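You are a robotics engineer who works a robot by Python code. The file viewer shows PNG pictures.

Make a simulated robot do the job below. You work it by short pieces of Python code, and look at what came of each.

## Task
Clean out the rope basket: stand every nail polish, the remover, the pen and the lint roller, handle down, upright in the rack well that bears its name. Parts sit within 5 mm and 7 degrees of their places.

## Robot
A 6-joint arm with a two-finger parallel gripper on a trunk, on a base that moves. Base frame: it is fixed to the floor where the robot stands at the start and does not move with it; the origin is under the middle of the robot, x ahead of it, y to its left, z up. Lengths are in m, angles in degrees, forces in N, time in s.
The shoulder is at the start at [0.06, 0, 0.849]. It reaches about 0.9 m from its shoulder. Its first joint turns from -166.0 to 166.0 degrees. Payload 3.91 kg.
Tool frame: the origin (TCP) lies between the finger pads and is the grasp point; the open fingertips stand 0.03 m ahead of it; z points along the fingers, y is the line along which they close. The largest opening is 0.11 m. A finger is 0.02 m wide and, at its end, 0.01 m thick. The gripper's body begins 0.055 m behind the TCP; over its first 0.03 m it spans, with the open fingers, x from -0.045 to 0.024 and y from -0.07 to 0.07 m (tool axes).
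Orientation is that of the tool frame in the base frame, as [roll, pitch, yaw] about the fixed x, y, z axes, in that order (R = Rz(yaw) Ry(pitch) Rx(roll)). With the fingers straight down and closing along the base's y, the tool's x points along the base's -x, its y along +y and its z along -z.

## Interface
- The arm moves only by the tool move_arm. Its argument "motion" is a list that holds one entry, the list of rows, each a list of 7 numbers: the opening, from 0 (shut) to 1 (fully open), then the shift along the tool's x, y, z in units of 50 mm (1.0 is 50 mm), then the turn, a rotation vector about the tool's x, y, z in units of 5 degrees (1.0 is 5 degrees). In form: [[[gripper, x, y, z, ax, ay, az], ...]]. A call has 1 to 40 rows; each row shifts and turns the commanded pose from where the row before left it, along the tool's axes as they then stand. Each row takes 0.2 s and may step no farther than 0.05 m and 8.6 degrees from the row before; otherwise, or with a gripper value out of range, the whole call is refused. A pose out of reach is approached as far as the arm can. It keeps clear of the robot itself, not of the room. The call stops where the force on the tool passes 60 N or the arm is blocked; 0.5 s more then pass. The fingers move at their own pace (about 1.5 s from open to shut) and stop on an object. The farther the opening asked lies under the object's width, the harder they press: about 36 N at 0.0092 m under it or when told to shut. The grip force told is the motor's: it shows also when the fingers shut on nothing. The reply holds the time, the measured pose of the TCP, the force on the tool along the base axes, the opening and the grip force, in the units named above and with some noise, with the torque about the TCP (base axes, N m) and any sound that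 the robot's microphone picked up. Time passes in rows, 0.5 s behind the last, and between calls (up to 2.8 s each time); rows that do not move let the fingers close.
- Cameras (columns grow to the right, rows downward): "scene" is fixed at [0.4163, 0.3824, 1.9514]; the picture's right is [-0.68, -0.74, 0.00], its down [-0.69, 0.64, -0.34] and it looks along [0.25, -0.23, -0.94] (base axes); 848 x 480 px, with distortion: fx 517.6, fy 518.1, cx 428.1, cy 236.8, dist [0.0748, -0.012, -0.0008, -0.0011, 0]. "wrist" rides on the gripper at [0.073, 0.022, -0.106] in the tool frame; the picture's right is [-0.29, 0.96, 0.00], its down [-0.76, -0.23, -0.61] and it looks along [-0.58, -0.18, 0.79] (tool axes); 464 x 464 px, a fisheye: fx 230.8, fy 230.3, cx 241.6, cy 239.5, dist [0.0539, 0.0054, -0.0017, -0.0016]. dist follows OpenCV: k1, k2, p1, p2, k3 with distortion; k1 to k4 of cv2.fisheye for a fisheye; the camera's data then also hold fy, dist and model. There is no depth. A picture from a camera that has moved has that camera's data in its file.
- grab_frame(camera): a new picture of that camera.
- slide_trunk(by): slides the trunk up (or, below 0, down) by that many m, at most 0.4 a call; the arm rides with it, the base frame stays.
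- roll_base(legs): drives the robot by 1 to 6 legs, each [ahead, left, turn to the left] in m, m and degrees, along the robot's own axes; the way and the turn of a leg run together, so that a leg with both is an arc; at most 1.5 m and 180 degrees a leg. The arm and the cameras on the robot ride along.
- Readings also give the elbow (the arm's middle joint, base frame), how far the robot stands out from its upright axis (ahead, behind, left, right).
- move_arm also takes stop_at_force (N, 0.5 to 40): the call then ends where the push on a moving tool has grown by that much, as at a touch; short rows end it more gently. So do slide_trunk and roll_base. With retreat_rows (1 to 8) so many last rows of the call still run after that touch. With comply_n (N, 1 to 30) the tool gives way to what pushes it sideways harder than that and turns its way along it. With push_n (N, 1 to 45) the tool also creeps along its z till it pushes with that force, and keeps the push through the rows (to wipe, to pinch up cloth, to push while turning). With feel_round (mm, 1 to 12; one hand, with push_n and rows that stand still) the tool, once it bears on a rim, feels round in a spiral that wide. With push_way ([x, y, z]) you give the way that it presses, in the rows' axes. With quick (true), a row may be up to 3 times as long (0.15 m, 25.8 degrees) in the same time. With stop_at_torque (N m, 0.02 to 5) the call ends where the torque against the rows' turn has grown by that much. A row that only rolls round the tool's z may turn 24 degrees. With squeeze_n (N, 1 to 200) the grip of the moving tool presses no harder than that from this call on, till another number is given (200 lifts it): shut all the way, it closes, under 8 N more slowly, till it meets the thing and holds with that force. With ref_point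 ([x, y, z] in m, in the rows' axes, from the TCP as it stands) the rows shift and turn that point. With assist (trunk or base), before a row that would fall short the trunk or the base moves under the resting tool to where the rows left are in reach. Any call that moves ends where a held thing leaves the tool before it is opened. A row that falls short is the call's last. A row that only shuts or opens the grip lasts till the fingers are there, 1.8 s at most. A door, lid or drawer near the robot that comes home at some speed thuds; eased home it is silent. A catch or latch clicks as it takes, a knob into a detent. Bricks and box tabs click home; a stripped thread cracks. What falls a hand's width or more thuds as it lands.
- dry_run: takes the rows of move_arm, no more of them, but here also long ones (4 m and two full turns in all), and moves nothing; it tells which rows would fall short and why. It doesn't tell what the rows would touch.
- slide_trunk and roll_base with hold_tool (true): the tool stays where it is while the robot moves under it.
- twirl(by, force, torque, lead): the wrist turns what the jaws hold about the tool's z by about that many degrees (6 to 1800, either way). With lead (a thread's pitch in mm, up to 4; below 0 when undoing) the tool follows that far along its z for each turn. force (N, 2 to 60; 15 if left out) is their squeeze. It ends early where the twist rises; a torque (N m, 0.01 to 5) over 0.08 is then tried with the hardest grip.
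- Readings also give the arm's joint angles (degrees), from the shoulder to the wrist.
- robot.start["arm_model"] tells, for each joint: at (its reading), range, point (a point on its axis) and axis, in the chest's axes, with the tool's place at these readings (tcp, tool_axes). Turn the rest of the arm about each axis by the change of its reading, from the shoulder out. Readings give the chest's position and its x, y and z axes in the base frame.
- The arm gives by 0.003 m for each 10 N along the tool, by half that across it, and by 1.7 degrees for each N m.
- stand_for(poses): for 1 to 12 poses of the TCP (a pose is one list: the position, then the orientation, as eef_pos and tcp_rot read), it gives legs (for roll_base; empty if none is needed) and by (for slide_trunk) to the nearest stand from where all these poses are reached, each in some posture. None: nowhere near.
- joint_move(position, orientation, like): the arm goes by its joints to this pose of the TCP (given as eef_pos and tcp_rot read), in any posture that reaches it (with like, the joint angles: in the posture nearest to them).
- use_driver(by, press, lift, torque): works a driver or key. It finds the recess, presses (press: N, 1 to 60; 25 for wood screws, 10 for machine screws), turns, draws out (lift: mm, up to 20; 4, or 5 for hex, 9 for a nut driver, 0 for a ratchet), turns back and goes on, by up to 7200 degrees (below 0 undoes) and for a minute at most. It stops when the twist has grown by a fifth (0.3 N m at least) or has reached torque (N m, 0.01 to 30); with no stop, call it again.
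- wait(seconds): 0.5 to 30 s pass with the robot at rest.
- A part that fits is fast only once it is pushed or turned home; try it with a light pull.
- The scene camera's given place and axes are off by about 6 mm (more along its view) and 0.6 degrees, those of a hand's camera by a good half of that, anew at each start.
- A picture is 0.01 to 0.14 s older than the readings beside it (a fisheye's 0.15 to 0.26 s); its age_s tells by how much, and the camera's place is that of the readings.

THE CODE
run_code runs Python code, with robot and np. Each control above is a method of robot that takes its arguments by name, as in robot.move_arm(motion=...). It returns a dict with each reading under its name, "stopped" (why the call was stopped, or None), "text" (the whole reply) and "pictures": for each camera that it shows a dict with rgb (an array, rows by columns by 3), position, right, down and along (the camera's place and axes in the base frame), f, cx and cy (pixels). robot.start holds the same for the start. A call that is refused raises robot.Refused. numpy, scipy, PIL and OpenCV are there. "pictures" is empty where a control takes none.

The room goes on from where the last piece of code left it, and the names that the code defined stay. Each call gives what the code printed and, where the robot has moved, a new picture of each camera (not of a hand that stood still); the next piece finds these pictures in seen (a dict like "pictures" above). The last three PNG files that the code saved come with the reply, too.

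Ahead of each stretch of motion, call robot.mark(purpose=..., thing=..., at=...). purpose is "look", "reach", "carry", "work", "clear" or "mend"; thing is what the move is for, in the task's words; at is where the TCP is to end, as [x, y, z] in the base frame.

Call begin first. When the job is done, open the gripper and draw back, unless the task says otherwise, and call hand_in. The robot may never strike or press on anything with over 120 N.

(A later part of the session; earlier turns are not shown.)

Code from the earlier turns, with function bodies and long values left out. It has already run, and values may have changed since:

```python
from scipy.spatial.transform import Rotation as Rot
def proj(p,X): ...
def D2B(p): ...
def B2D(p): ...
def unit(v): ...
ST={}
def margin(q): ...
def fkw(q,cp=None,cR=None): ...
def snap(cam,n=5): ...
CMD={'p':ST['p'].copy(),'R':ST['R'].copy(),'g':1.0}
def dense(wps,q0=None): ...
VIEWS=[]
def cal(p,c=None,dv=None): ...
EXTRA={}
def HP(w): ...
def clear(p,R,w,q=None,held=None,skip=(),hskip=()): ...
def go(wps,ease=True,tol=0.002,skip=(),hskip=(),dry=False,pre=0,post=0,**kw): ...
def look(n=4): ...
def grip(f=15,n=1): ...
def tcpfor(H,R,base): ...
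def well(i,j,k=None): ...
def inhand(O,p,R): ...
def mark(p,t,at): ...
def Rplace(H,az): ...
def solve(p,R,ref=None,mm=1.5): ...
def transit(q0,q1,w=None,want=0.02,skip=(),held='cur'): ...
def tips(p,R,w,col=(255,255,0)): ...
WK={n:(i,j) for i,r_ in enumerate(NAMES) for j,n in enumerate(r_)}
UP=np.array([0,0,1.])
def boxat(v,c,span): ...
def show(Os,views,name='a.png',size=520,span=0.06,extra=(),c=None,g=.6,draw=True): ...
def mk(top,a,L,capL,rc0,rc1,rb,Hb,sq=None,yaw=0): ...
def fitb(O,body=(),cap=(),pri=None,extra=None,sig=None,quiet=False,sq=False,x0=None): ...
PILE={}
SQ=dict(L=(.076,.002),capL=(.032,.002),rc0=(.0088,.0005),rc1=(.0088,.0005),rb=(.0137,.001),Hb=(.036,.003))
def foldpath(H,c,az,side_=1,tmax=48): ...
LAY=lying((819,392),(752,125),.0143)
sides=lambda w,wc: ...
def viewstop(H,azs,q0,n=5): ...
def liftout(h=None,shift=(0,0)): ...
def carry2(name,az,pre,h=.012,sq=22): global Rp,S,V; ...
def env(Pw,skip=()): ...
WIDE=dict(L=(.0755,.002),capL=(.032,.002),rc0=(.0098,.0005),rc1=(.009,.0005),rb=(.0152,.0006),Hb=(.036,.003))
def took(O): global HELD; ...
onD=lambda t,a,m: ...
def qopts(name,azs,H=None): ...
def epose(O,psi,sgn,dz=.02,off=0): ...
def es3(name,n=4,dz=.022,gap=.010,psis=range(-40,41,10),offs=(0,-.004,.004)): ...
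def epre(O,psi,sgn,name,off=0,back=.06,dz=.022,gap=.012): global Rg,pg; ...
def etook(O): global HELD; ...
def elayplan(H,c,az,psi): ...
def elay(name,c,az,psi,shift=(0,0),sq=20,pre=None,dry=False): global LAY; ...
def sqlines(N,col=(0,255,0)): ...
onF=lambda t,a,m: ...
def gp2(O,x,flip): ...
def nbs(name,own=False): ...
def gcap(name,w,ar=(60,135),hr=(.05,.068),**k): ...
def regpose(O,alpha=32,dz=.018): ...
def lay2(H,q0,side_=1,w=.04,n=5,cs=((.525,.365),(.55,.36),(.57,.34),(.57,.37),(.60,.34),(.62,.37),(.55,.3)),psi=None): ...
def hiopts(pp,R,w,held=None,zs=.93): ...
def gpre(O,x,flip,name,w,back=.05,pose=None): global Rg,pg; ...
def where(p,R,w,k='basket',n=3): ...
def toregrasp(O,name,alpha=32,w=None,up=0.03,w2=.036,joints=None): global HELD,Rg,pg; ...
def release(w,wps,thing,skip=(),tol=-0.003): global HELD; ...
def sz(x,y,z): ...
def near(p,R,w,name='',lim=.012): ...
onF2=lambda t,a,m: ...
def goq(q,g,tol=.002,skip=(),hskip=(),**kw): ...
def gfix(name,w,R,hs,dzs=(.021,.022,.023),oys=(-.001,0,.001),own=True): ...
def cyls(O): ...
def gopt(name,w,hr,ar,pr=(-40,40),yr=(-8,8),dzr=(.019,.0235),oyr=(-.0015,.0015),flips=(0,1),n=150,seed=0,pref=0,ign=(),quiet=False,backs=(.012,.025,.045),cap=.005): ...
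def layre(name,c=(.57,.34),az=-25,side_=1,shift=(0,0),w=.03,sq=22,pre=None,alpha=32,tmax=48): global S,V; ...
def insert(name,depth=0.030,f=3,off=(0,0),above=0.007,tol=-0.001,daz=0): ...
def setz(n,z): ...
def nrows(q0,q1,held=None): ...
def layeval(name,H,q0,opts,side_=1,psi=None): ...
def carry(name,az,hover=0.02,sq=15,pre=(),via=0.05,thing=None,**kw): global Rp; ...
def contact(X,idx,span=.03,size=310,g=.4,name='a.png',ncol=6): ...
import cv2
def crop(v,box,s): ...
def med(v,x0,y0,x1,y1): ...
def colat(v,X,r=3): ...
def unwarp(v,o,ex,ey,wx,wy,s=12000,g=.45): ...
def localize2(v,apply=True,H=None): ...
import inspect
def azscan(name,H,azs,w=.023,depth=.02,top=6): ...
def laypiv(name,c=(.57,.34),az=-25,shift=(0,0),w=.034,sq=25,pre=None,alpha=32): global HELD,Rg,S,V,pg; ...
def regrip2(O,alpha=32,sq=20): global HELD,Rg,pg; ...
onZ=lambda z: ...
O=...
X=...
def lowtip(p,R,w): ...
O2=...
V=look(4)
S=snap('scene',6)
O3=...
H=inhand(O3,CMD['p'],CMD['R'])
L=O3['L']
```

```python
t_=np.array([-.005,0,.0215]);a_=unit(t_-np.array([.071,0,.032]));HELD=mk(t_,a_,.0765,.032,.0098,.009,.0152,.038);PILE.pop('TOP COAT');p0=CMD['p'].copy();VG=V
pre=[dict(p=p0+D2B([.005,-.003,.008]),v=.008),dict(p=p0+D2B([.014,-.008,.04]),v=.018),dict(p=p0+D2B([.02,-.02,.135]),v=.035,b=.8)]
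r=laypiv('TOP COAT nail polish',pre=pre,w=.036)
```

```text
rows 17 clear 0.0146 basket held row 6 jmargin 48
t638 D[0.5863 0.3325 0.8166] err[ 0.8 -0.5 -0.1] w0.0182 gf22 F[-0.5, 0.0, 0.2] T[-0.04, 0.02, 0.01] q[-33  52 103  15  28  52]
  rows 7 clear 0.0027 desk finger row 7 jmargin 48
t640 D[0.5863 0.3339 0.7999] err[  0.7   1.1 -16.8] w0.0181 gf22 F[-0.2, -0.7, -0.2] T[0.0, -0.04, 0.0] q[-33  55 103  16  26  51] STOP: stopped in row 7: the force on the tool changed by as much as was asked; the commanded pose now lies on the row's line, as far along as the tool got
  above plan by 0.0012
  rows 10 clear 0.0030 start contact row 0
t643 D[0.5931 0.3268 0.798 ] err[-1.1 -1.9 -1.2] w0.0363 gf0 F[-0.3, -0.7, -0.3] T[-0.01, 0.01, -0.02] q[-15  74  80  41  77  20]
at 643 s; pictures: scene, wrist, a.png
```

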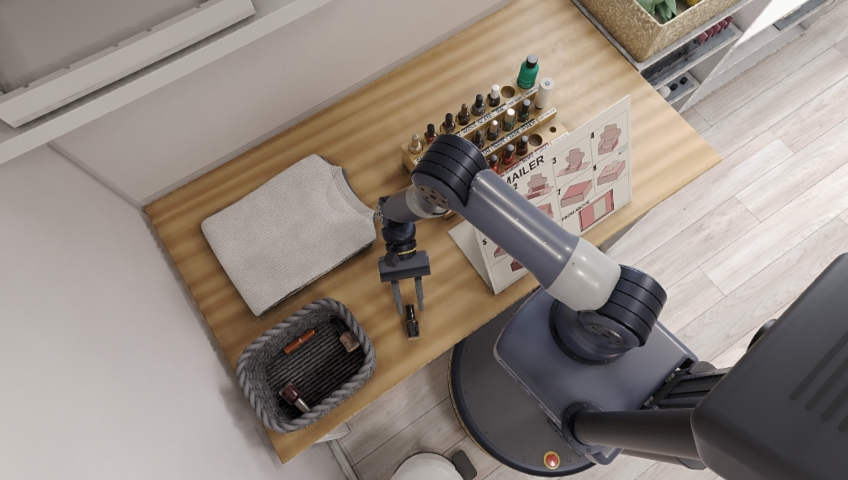

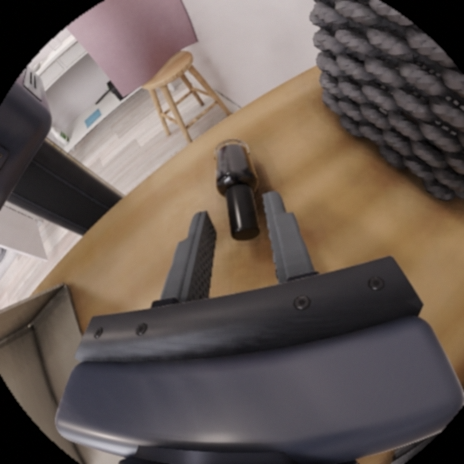

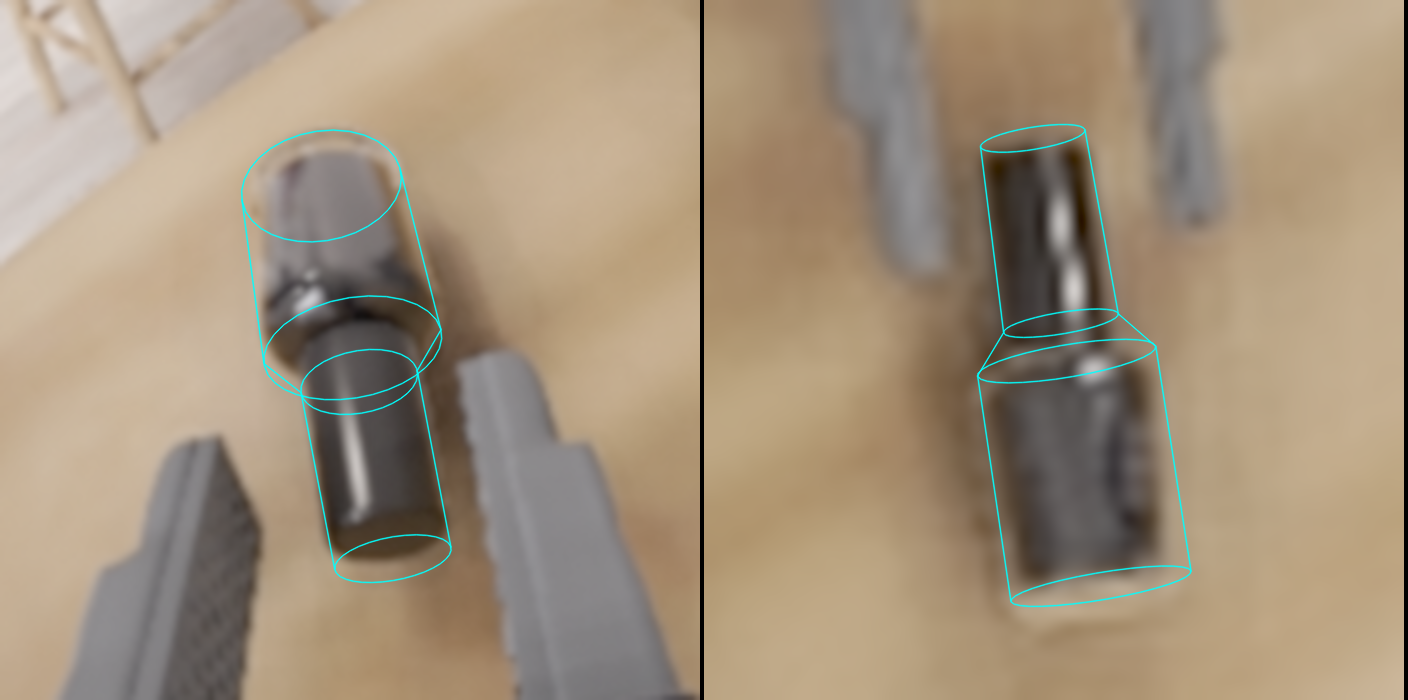

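```python
print(type(VIEWS),len(VIEWS));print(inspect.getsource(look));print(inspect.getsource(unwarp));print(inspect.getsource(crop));print(WK)
V=look(12);S=snap('scene',16);VT=V
show([LAY],[V,S],size=900,span=.045,draw=False,g=.7)
```

```text
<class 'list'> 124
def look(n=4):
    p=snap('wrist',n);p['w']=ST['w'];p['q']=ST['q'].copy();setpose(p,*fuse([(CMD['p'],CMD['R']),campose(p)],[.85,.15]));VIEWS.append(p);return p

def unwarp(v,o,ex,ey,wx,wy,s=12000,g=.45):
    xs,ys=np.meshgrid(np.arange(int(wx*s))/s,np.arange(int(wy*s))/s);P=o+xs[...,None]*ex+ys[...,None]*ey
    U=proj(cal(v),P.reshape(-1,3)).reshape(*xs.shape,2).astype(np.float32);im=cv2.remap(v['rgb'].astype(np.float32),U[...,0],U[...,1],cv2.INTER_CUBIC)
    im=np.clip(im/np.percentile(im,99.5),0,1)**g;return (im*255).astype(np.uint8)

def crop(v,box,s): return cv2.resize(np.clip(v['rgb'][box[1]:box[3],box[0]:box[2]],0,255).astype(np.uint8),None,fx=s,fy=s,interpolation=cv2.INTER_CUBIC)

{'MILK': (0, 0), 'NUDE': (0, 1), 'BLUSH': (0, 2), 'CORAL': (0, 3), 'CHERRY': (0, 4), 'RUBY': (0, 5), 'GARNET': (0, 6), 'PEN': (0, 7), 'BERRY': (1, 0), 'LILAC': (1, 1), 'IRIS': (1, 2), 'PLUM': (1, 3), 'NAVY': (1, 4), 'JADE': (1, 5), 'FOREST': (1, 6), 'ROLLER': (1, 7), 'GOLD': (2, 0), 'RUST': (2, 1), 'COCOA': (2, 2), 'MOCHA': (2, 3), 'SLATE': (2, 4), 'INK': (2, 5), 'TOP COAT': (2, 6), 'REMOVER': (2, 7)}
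at 643 s; pictures: a.png
```

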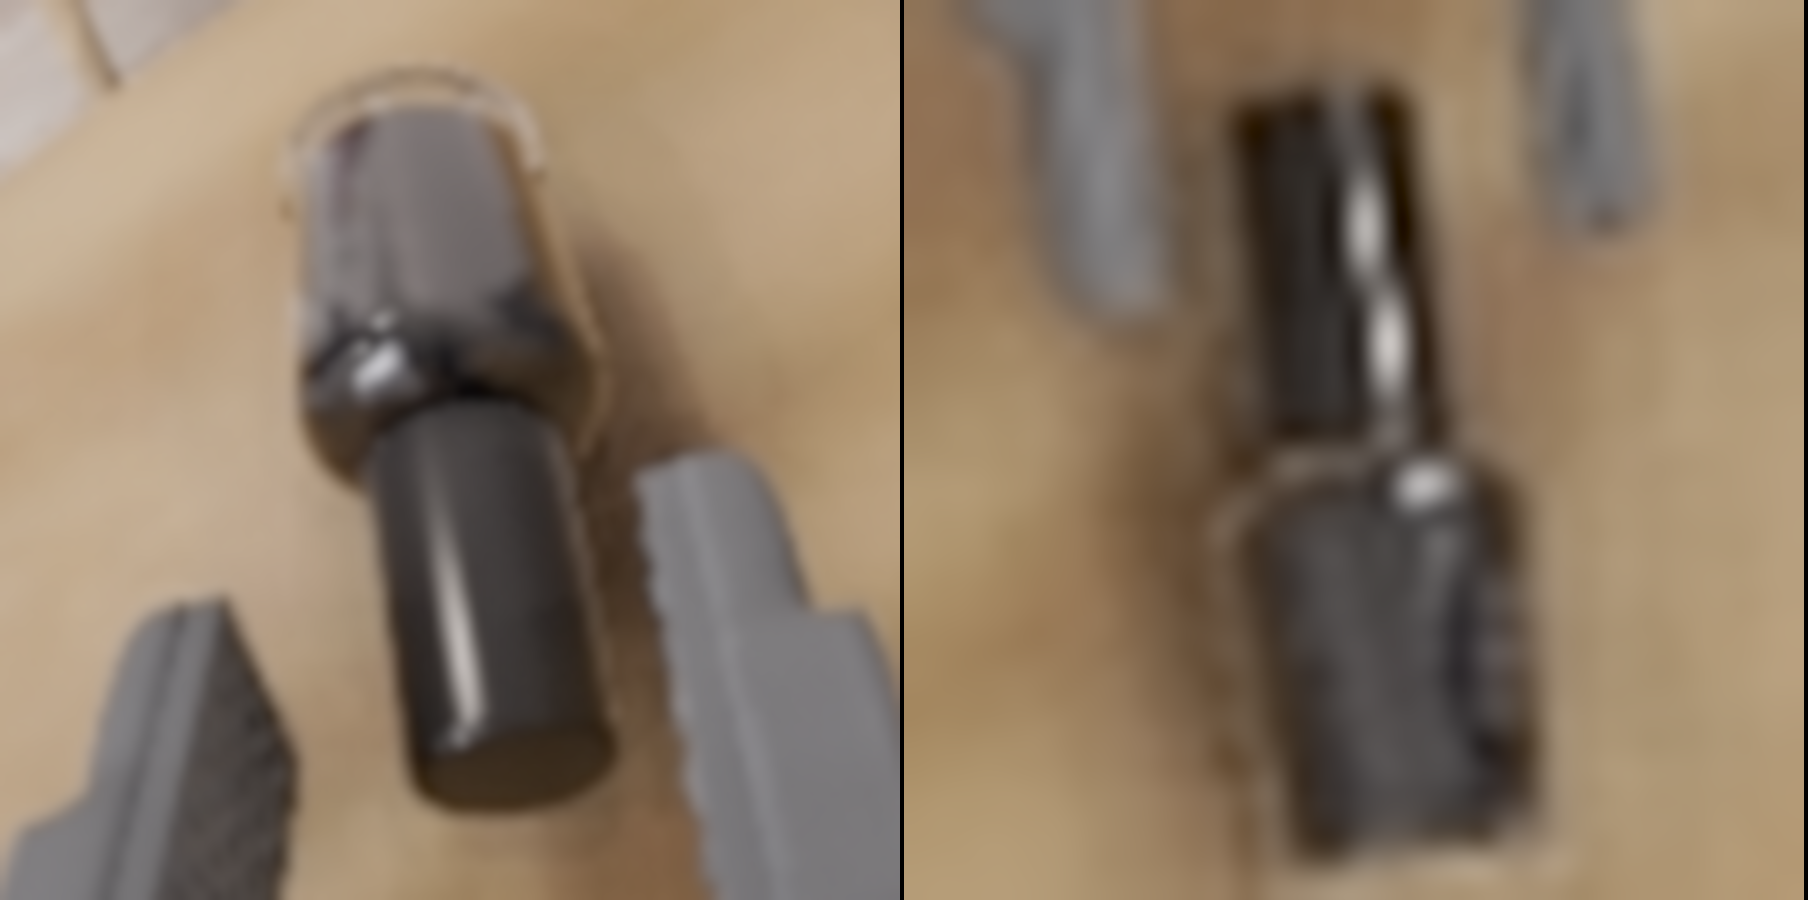

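```python
from PIL import Image,ImageDraw
def gallery(items,size=380,span=.04,cols=5,name='a.png',g=.55):
    ims=[]
    for i,v,c in items:
        bx=boxat(v,c,span);x0,y0,x1,y1=[int(t) for t in bx];im=np.pad(np.asarray(v['rgb'],np.float32),((200,200),(200,200),(0,0)))[y0+200:y1+200,x0+200:x1+200]
        im=cv2.resize(im,(size,size),interpolation=cv2.INTER_CUBIC);im=(np.clip(im/max(np.percentile(im,99.5),1),0,1)**g*255).astype(np.uint8);I=Image.fromarray(im);ImageDraw.Draw(I).text((4,4),str(i),fill=(255,255,0));ims.append(I)
    W=Image.new('RGB',(size*min(cols,len(ims)),size*((len(ims)+cols-1)//cols)))
    for k,I in enumerate(ims): W.paste(I,(k%cols*size,k//cols*size))
    W.save(name)
def seers(c,dmax=.2,idx=None):
    o=[]
    for i,v in enumerate(VIEWS):
        if idx is not None and i not in idx: continue
        d=np.linalg.norm(np.array(v['position'])-c);uv=proj(cal(v),c[None])[0]
        if d<dmax and (c-v['position'])@np.array(v['along'])>0 and np.hypot(uv[0]-241,uv[1]-239)<235 and uv[1]<300: o.append((d,i))
    return sorted(o)
c=well(2,5)+UP*.012;o=seers(c,.22);print([(round(d,2),i) for d,i in o])
gallery([(i,VIEWS[i],c) for d,i in o[:15]],span=.06)
```

```text
[(np.float64(0.13), 64), (np.float64(0.15), 63), (np.float64(0.16), 44), (np.float64(0.16), 43), (np.float64(0.17), 101), (np.float64(0.17), 18), (np.float64(0.17), 17), (np.float64(0.18), 16), (np.float64(0.18), 6), (np.float64(0.19), 51), (np.float64(0.2), 88), (np.float64(0.2), 50), (np.float64(0.22), 87)]
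at 643 s; pictures: a.png
```

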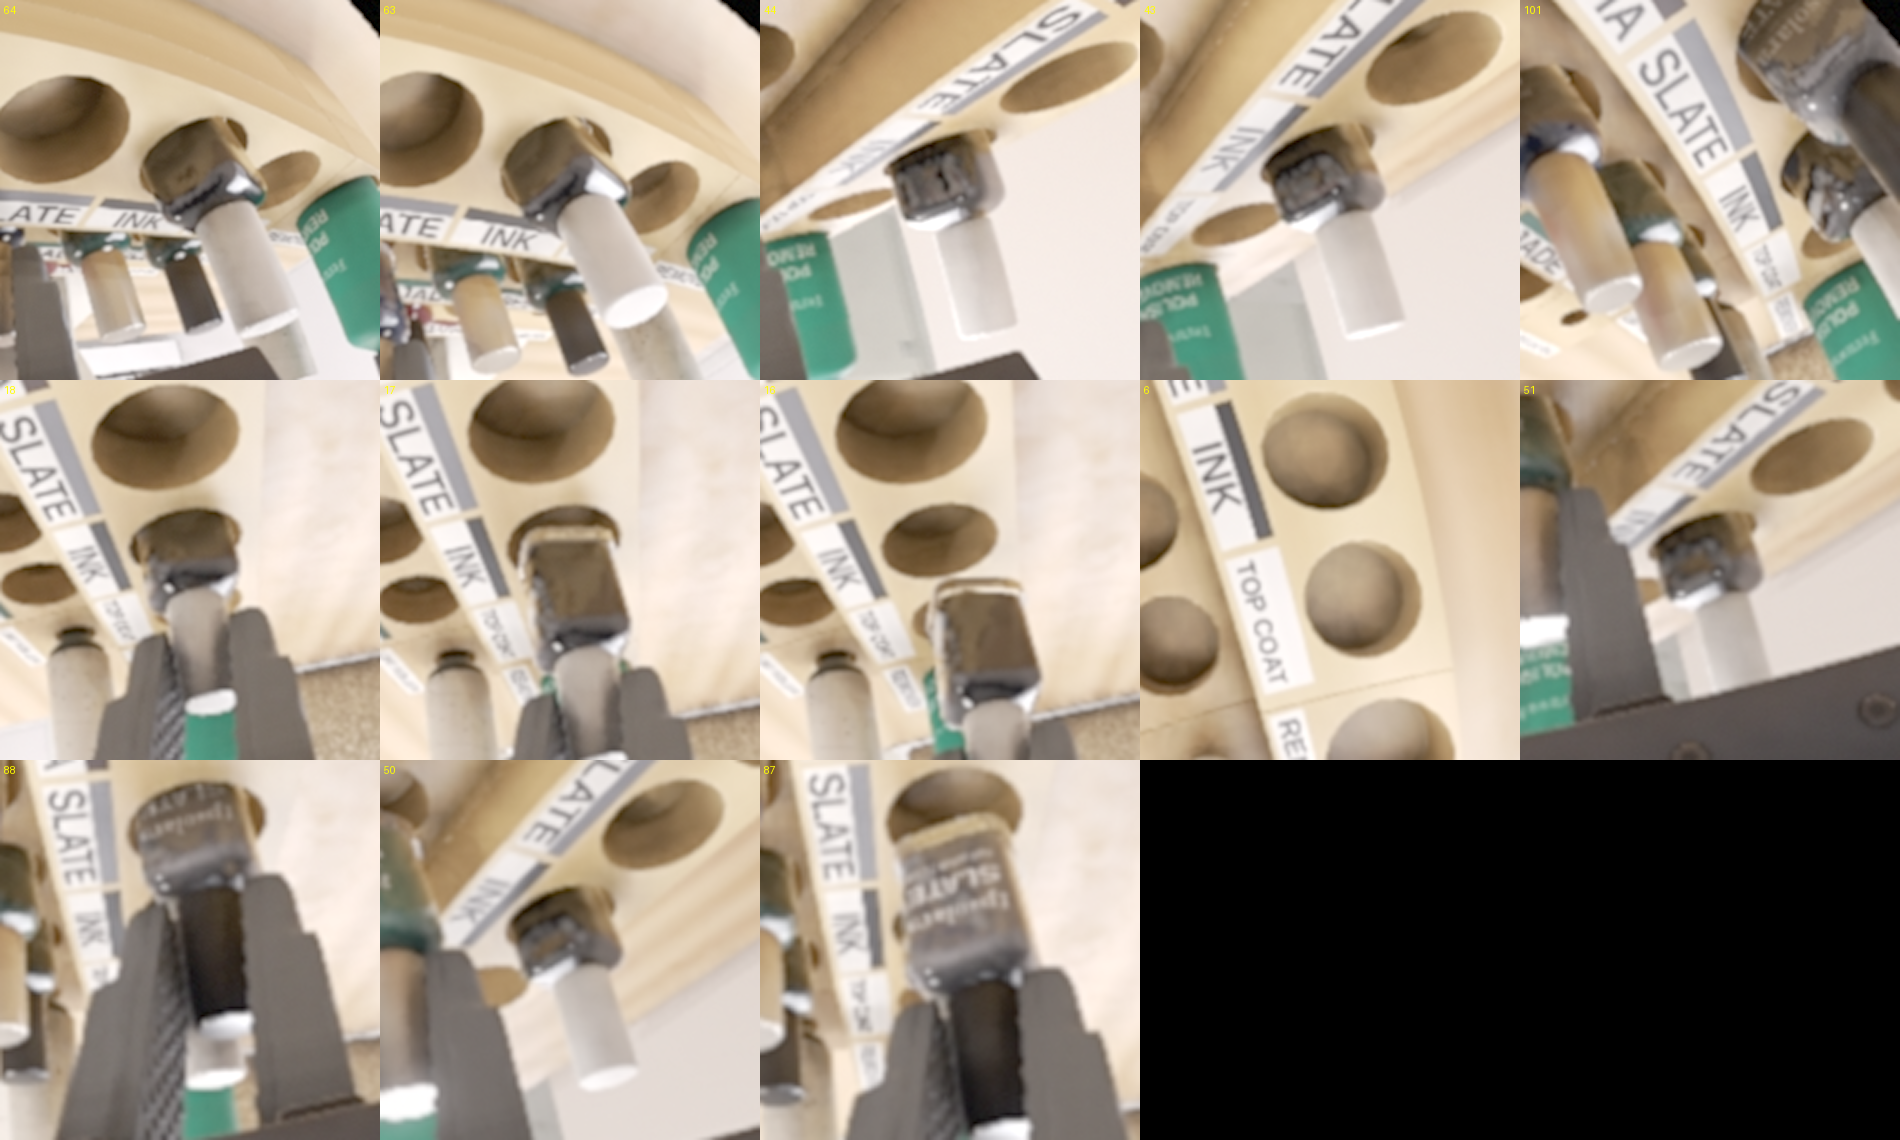

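```python
def sheet(idx,box=(120,40,380,300),size=470,cols=4,g=.55):
    W=Image.new('RGB',(size*cols,size*((len(idx)+cols-1)//cols)))
    for k,i in enumerate(idx):
        im=np.asarray(VIEWS[i]['rgb'],np.float32)[box[1]:box[3],box[0]:box[2]];im=cv2.resize(im,(size,size),interpolation=cv2.INTER_CUBIC);im=(np.clip(im/np.percentile(im,99.7),0,1)**g*255).astype(np.uint8)
        I=Image.fromarray(im);ImageDraw.Draw(I).text((4,4),str(i),fill=(255,255,0));W.paste(I,(k%cols*size,k//cols*size))
    W.save('a.png')
sheet(list(range(7,19)))
```

```text
at 643 s; pictures: a.png
```

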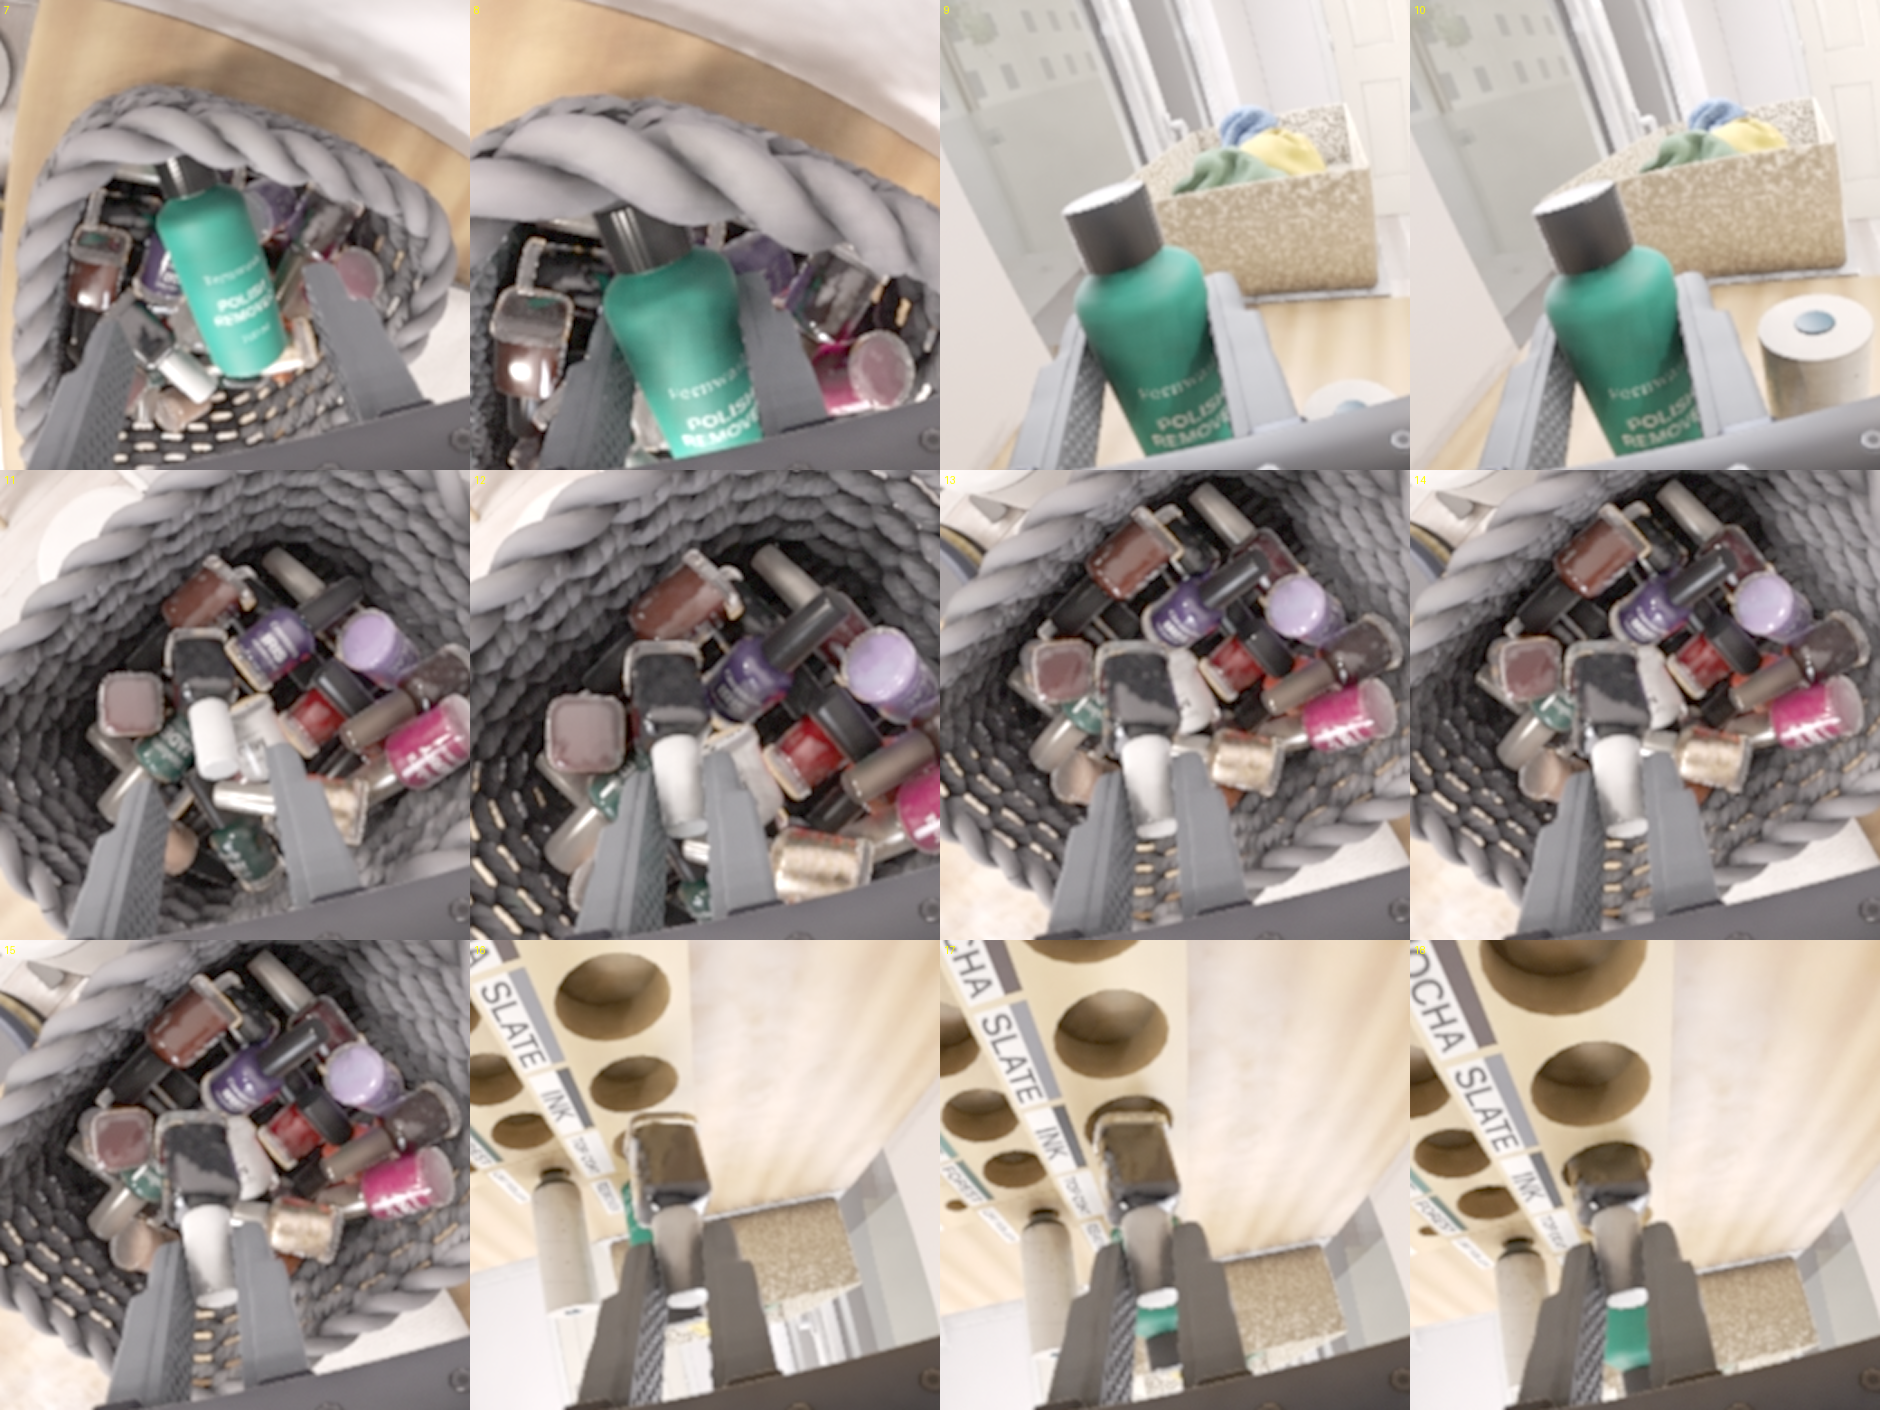

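```python
c=well(2,5)+UP*.008
gallery([(i,VIEWS[i],c) for i in (43,44,50,51,101)]+[(17,VIEWS[17],c+UP*.02)],size=600,span=.028,cols=3,g=.45)
```

```text
at 643 s; pictures: a.png
```

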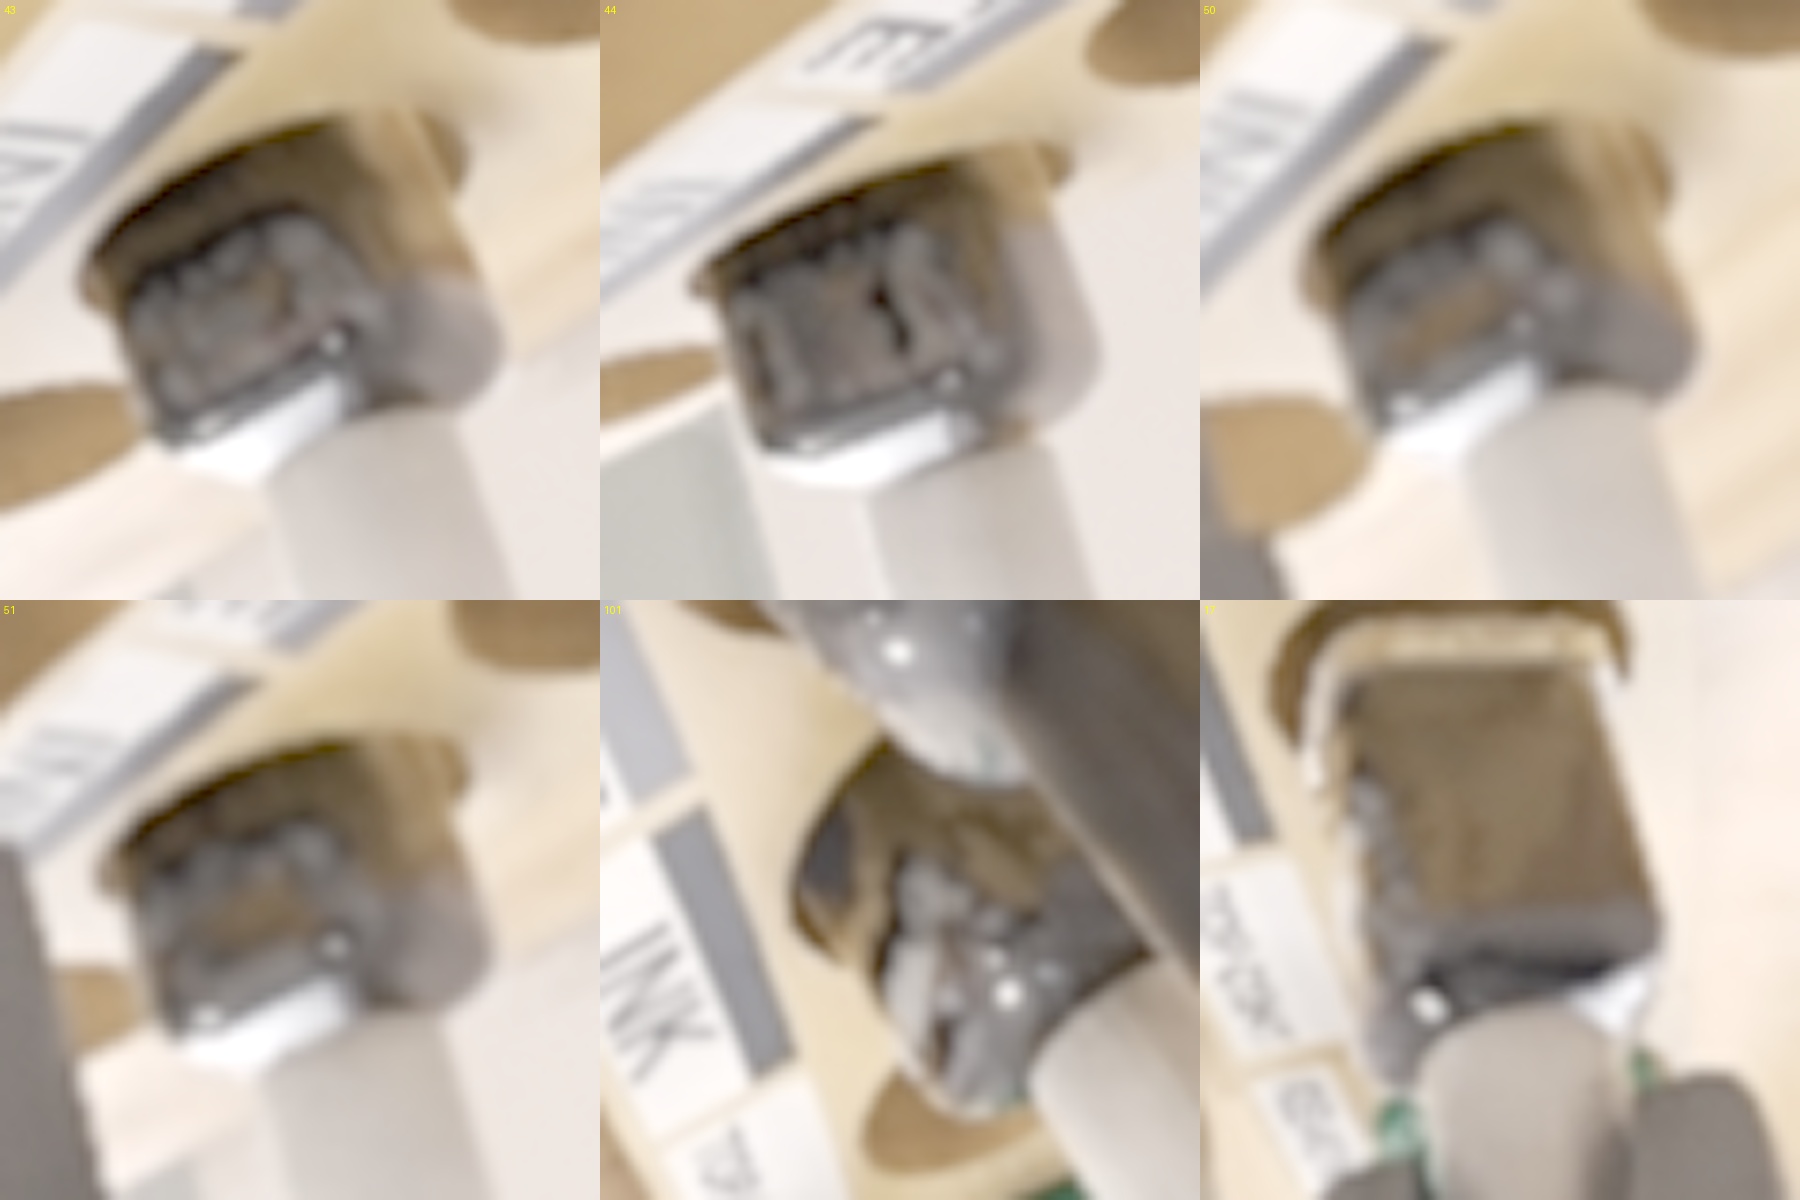

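```python
show([LAY],[VT,S],size=700,span=.06,draw=False)
O=LAY;capc=O['b']+O['a']*.058;bod=O['b']+O['a']*.018;side=np.cross(O['a'],UP);print('side (desk)',B2D(side+D2B([0,0,0])))
EXTRA['lying']=cyls(O)
for ang_,up_ in ((40,.012),(50,.02),(60,.028),(60,.035),(70,.045)):
    F=Rot.from_rotvec(O['a']*np.radians(ang_)).as_matrix();R=F@CMD['R'];p=capc+F@(CMD['p']-capc)+UP*up_;cam=p+R@[.073,.022,-.106];d=cam-bod
    try: q=solve(p,R);print(ang_,up_,'cam angle %.0f dist %.3f'%(np.degrees(np.arctan2(d@side,d[2])),np.linalg.norm(d)),np.round(q),'%.4f %s %s'%clear(p,R,.036,q))
    except ValueError as e: print(ang_,'no ik')
EXTRA.clear()
```

```text
side (desk) [-0.4226 -0.9063  0.    ]
40 0.012 cam angle 29 dist 0.192 [ -8.  74.  90.  58.  74. -30.] -0.0083 card wrist
50 0.02 cam angle 37 dist 0.196 [ -6.  75.  91.  61.  77. -41.] -0.0162 card wrist
60 0.028 cam angle 44 dist 0.199 [ -4.  76.  91.  64.  80. -53.] -0.0231 card wrist
60 0.035 cam angle 42 dist 0.203 [ -4.  75.  92.  64.  80. -52.] -0.0221 card wrist
70 0.045 cam angle 48 dist 0.205 [ -3.  77.  92.  66.  84. -63.] -0.0275 card wrist
at 643 s; pictures: a.png
```

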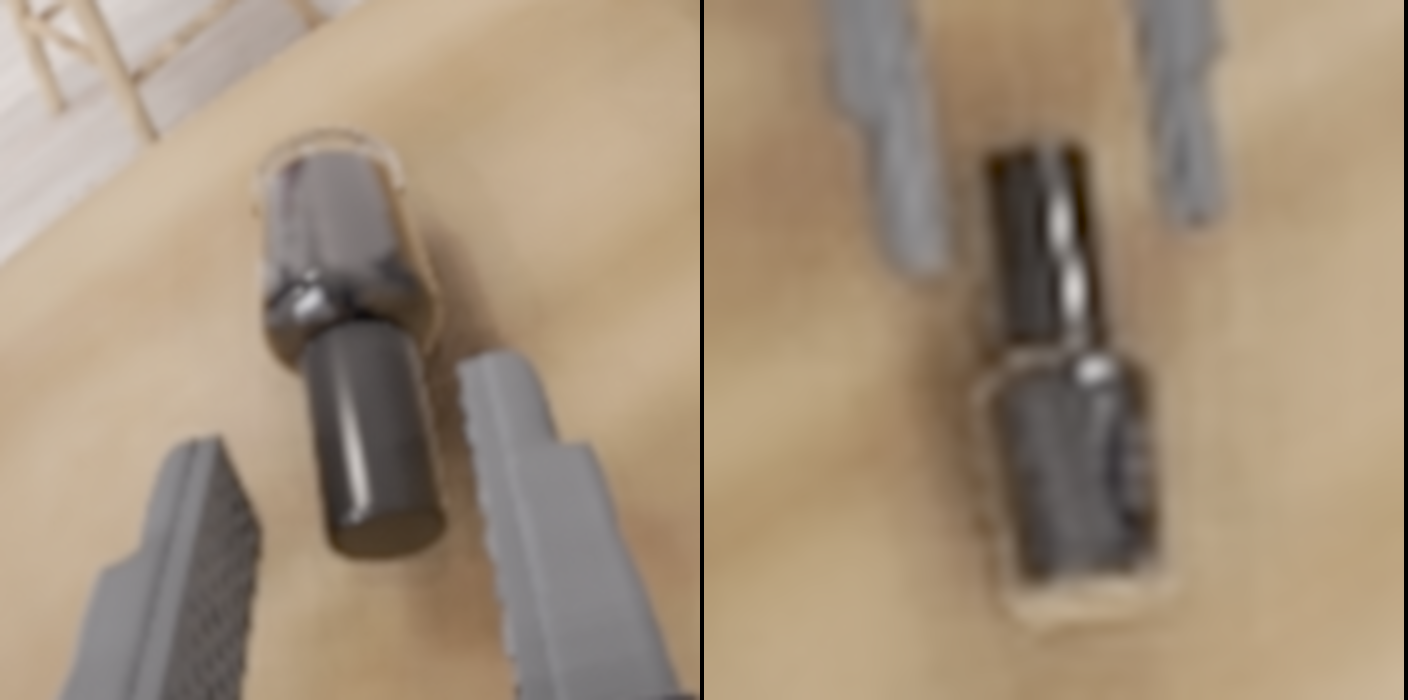

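```python
O=LAY;bod=O['b']+O['a']*.016;n_=side*np.sin(np.radians(80))+UP*np.cos(np.radians(80));lab=bod+n_*.015;q0=ST['q'].copy()
EXTRA['lying']=cyls(O);rng=np.random.default_rng(0)
def lookq(q):
    p,R=fkw(q)[:2];cam=p+R@[.073,.022,-.106];d=cam-lab;D=np.linalg.norm(d);x=R.T@(-d)
    Rc=np.array([[-0.29,0.96,0],[-0.76,-0.23,-0.61],[-0.58,-0.18,0.79]]);c=Rc@x;th=np.arctan2(np.hypot(c[0],c[1]),c[2]);uv=np.array([241.6,239.5])+230*th*(1+.054*th*th)*c[:2]/np.hypot(c[0],c[1])
    cs=np.degrees(np.arctan2(d@side,d[2]));ax=abs(d@O['a'])/D
    vis_=(uv[1]<175 or (uv[1]<270 and abs(uv[0]-240)>95)) and th<np.radians(48)
    return cs,D,ax,uv,vis_,p,R
def cost(q):
    cs,D,ax,uv,vis_,p,R=lookq(q);c=clear(p,R,.036,q)[0]
    res=np.cos(np.radians(80-cs))*np.sqrt(1-ax*ax)/D   # pixels per area-ish
    return -min(res,6.0)*20+np.abs((q-q0)*[2,2,2,1,1,.5]).max()*.6+np.abs(q-q0).sum()*.05+(0 if vis_ else 200)+max(0,.015-c)*8000+max(0,5-margin(q))*20
best=[]
for s in range(5):
    q=q0.copy();c0=cost(q)
    for sg in np.geomspace(1,.05,1500):
        q2=q+rng.normal(size=6)*[6,6,10,20,20,40]*sg*(rng.random(6)<.7);c2=cost(q2)
        if c2<c0: q,c0=q2,c2
    cs,D,ax,uv,v_,p,R=lookq(q);best.append((c0,q));print('%.0f'%c0,np.round(q),'cs %.0f D %.3f ax %.2f'%(cs,D,ax),np.round(uv),B2D(p),'%.3f %s %s'%clear(p,R,.036,q))
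EXTRA.clear()
```

```text
-40 [-23.  62. 103.  12.  58.   9.] cs 31 D 0.179 ax 0.17 [438. 267.] [0.5035 0.2161 0.8046] 0.015 desk finger
-53 [-17.  73.  97.  27.  72.   3.] cs 30 D 0.161 ax 0.32 [432. 269.] [0.4774 0.2381 0.798 ] 0.015 desk finger
-55 [-18.  76.  91.  24.  80.   7.] cs 26 D 0.152 ax 0.41 [440. 265.] [0.4847 0.237  0.7971] 0.015 desk body
-75 [ -24.   75.   90.   62.   89. -100.] cs 38 D 0.113 ax 0.41 [ 54. 243.] [0.4884 0.3868 0.8555] 0.015 lying body
-50 [-18.  72.  92.  19.  76.   6.] cs 28 D 0.164 ax 0.40 [441. 257.] [0.4997 0.2254 0.7983] 0.016 desk finger
at 643 s; pictures: none, as the robot has not moved
```

```python
EXTRA['lying']=cyls(O)
def cost(q):
    cs,D,ax,uv,vis_,p,R=lookq(q);c=clear(p,R,.036,q)[0]
    return max(0,52-cs)*4+max(0,D-.14)*1500+max(0,ax-.55)*200+np.abs((q-q0)*[2,2,2,1,1,.6]).max()*.6+np.abs(q-q0).sum()*.05+(0 if vis_ else 200)+max(0,.015-c)*8000+max(0,5-margin(q))*20
best=[]
for s in range(8):
    q=q0+[-6,0,10,10,0,-110] if s%2 else q0+rng.normal(size=6)*[5,5,10,20,20,60];c0=cost(q)
    for sg in np.geomspace(1,.03,1800):
        q2=q+rng.normal(size=6)*[6,6,10,20,20,40]*sg*(rng.random(6)<.7);c2=cost(q2)
        if c2<c0: q,c0=q2,c2
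    cs,D,ax,uv,v_,p,R=lookq(q);best.append((c0,q));print('%.0f'%c0,np.round(q),'cs %.0f D %.3f ax %.2f'%(cs,D,ax),np.round(uv),B2D(p),'%.3f %s %s'%clear(p,R,.036,q))
EXTRA.clear()
```

```text
178 [-25.  60. 104.   7.  55.  13.] cs 31 D 0.179 ax 0.14 [439. 267.] [0.5103 0.2148 0.8064] 0.015 desk finger
50 [-19.  76.  92.  56.  86. -97.] cs 52 D 0.140 ax 0.49 [136. 265.] [0.4965 0.3465 0.8359] 0.015 lying body
50 [-18.  75.  94.  60.  84. -97.] cs 52 D 0.139 ax 0.44 [139. 260.] [0.5001 0.351  0.8345] 0.015 lying body
52 [ -21.   72.   95.   53.   77. -102.] cs 52 D 0.139 ax 0.47 [144. 269.] [0.4862 0.3418 0.8246] 0.017 lying body
146 [-20.  76.  88.  19.  83.   5.] cs 24 D 0.153 ax 0.46 [438. 267.] [0.4981 0.2325 0.796 ] 0.015 desk body
50 [-18.  75.  95.  60.  82. -97.] cs 52 D 0.140 ax 0.42 [141. 265.] [0.4969 0.3501 0.8332] 0.015 lying body
137 [-18.  72. 100.  32.  69.   9.] cs 28 D 0.150 ax 0.22 [439. 269.] [0.4645 0.2481 0.7955] 0.015 desk finger
50 [-19.  75.  93.  58.  84. -97.] cs 52 D 0.140 ax 0.47 [141. 259.] [0.4994 0.3488 0.8334] 0.015 lying body
at 643 s; pictures: none, as the robot has not moved
```

```python
qL=sorted(best,key=lambda b:b[0])[0][1];qL=np.array([-18.,74.5,94,60,84,-97]);print(lookq(qL)[:4])
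EXTRA['lying']=cyls(O)
try:
    pre=[dict(p=CMD['p']+UP*.028-CMD['R'][:,2]*.003,v=.02,b=.8)];qa=dense(pre)[0][-1]
    wl=transit(qa,qL,w=.036,want=.012);mark('look','black nail polish label',fkw(qL)[0]);r=go(pre+wl)
finally: EXTRA.clear()
V=look(10);show([O],[V],size=900,span=.04,draw=False,c=bod)
```

```text
(np.float64(50.552956258570994), np.float64(0.14129975497242847), np.float64(0.4499475178562893), array([133.9769, 255.0836]))
  rows 17 clear 0.0091 lying finger row 1 jmargin 31
t647 D[0.5035 0.3507 0.8379] err[ 1.4 -0.8 -0.6] w0.0363 gf0 F[-0.4, 0.5, -0.2] T[0.03, 0.01, -0.02] q[-18  75  94  60  84 -97]
Traceback (most recent call last):
  File "code323", line 7, in <module>
    V=look(10);show([O],[V],size=900,span=.04,draw=False,c=bod)
               ~~~~^^^^^^^^^^^^^^^^^^^^^^^^^^^^^^^^^^^^^^^^^^^^
  File "code61", line 27, in show
    panels(sp,name,g)
    ~~~~~~^^^^^^^^^^^
  File "code61", line 15, in panels
    side(*ims,name=name)
    ~~~~^^^^^^^^^^^^^^^^
TypeError: 'numpy.ndarray' object is not callable
at 647 s; pictures: scene, wrist
```

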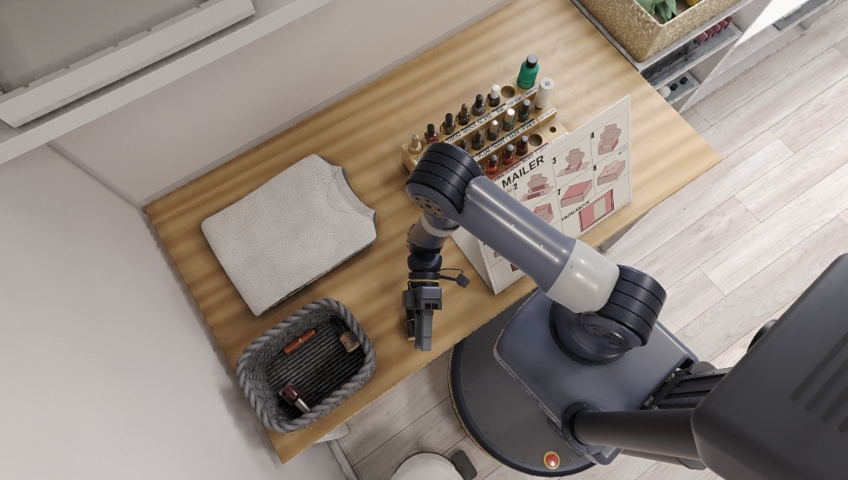

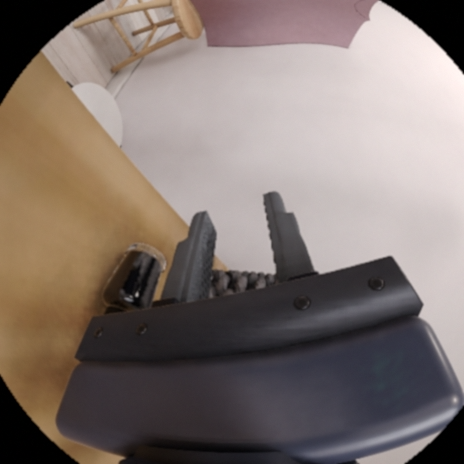

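```python
sidev=side
def side(*ims,name='a.png'):
    ims=[np.asarray(i) for i in ims];h=max(i.shape[0] for i in ims)
    Image.fromarray(np.hstack([np.pad(i[...,:3],((0,h-i.shape[0]),(0,4),(0,0))) for i in ims]).astype(np.uint8)).save(name)
show([O],[V],size=900,span=.04,draw=False,c=bod,g=.45)
```

```text
at 647 s; pictures: a.png
```

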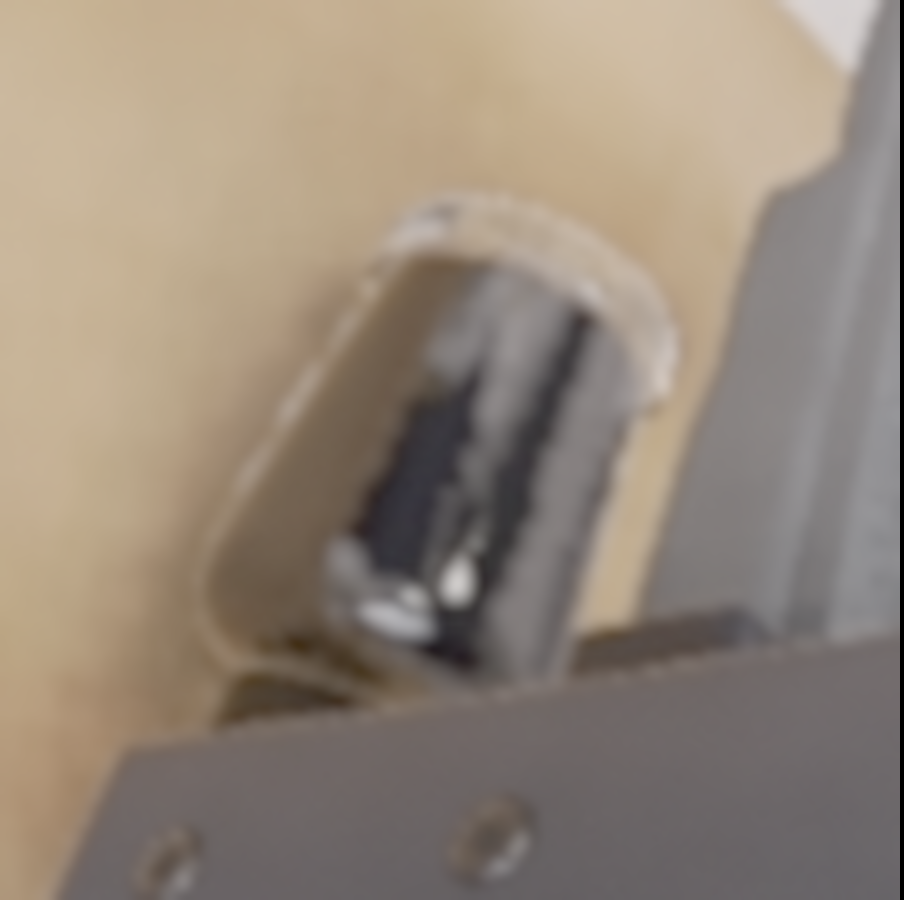

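```python
O=mk(LAY['b']+LAY['a']*.074,LAY['a'],.0765,.032,.0098,.009,.0152,.038);p,R=regpose(O,32);H=inhand(O,p,R)
print(azscan('TOP COAT',H,range(-180,180,5),w=.026,top=40))
A_=well(2,5)+D2B([0,-.0135,-.004])
for az in range(-180,180,15):
  for hh in (.012,.06):
    R=Rplace(H,az);p=tcpfor(H,R,well(2,6)+UP*hh);cam=p+R@[.073,.022,-.106];d=B2D(cam-A_+D2B([0,0,0]))
    try: q=solve(p,R);c=clear(p,R,.02,q)
    except ValueError: continue
    if d[1]<-.03: print(az,hh,np.round(d,3),'D %.3f inc %.0f el %.0f'%(np.linalg.norm(d),np.degrees(np.arctan2(d[0],-d[1])),np.degrees(np.arcsin(d[2]/np.linalg.norm(d)))),'%.3f %s %s'%c,np.round(q))
```

```text
[(12.5, -90, 'INK', 'finger', 55, 101), (10.9, -95, 'INK', 'finger', 59, 104), (10.2, -85, 'INK', 'finger', 51, 98), (8.8, -100, 'INK', 'finger', 63, 107), (8.2, -80, 'INK', 'finger', 48, 95), (7.9, 15, 'INK', 'finger', 32, -80), (7.2, 10, 'INK', 'finger', 28, -75), (6.9, -105, 'INK', 'finger', 67, 109), (6.7, 5, 'INK', 'finger', 25, -70), (6.6, 20, 'remover', 'finger', 36, -84), (6.3, 0, 'INK', 'finger', 21, -63), (6.3, -15, 'INK', 'finger', 13, -28), (6.3, -75, 'INK', 'finger', 44, 92), (6.1, 90, 'remover', 'body', 90, -126), (6.1, -5, 'INK', 'finger', 18, -54), (6.1, -10, 'INK', 'finger', 15, -43), (5.5, -20, 'INK', 'finger', 12, -9), (5.3, -110, 'INK', 'finger', 71, 112), (5.2, 85, 'remover', 'finger', 86, -123), (5.1, 25, 'remover', 'finger', 40, -88), (4.8, -70, 'INK', 'finger', 40, 88), (4.2, -25, 'INK', 'finger', 12, 10), (4.1, -115, 'INK', 'finger', 75, 115), (3.7, 95, 'remover', 'finger', 94, -129), (3.7, -155, 'INK', 'finger', 106, 138), (3.6, -65, 'INK', 'finger', 36, 85), (3.4, 30, 'remover', 'finger', 43, -92), (2.6, -30, 'INK', 'finger', 13, 29), (2.6, -120, 'INK', 'finger', 79, 118), (2.5, 80, 'remover', 'finger', 82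, -120), (2.2, -60, 'INK', 'finger', 32, 80), (2.2, -150, 'INK', 'finger', 102, 135), (2.0, 35, 'remover', 'finger', 47, -95), (1.5, 100, 'remover', 'finger', 98, -132), (1.4, -35, 'INK', 'finger', 15, 44), (1.4, -125, 'INK', 'finger', 82, 120), (1.1, -55, 'INK', 'finger', 29, 76), (1.1, -145, 'INK', 'finger', 98, 132), (1.0, 40, 'remover', 'finger', 51, -98), (0.6, 75, 'remover', 'finger', 78, -117)]
15 0.012 [-0.131 -0.045  0.141] D 0.197 inc -71 el 46 0.016 INK finger [ 39.  52.  77.  41.  35. -76.]
15 0.06 [-0.131 -0.045  0.189] D 0.234 inc -71 el 54 0.033 remover finger [ 39.  47.  76.  36.  40. -70.]
30 0.012 [-0.123 -0.078  0.141] D 0.203 inc -58 el 44 0.015 remover finger [ 41.  55.  71.  41.  46. -89.]
30 0.06 [-0.123 -0.078  0.189] D 0.239 inc -58 el 52 0.034 remover finger [ 41.  50.  70.  37.  51. -84.]
45 0.012 [-0.107 -0.108  0.141] D 0.207 inc -45 el 43 0.013 remover finger [ 42.  58.  63.  38.  58. -99.]
45 0.06 [-0.107 -0.108  0.189] D 0.243 inc -45 el 51 0.036 remover finger [ 42.  54.  62.  36.  62. -95.]
60 0.012 [-0.084 -0.133  0.141] D 0.211 inc -32 el 42 0.013 remover finger [  42.   63.   54.   34.   70. -108.]
60 0.06 [-0.084 -0.133  0.189] D 0.246 inc -32 el 50 0.039 remover finger [  42.   59.   53.   33.   74. -105.]
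75 0.012 [-0.055 -0.152  0.141] D 0.214 inc -20 el 41 0.016 remover finger [  41.   68.   43.   31.   81. -116.]
75 0.06 [-0.055 -0.152  0.189] D 0.248 inc -20 el 50 0.042 remover finger [  41.   64.   42.   30.   86. -114.]
90 0.012 [-0.022 -0.162  0.141] D 0.216 inc -8 el 41 0.020 remover finger [  40.   73.   32.   27.   93. -125.]
90 0.06 [-0.022 -0.162  0.189] D 0.250 inc -8 el 49 0.045 remover finger [  40.   70.   31.   27.   97. -123.]
105 0.012 [ 0.012 -0.163  0.141] D 0.216 inc 4 el 41 0.015 remover finger [  39.   80.   19.   23.  105. -134.]
105 0.06 [ 0.012 -0.163  0.189] D 0.250 inc 4 el 49 0.042 remover finger [  39.   77.   17.   23.  109. -132.]
at 647 s; pictures: none, as the robot has not moved
```

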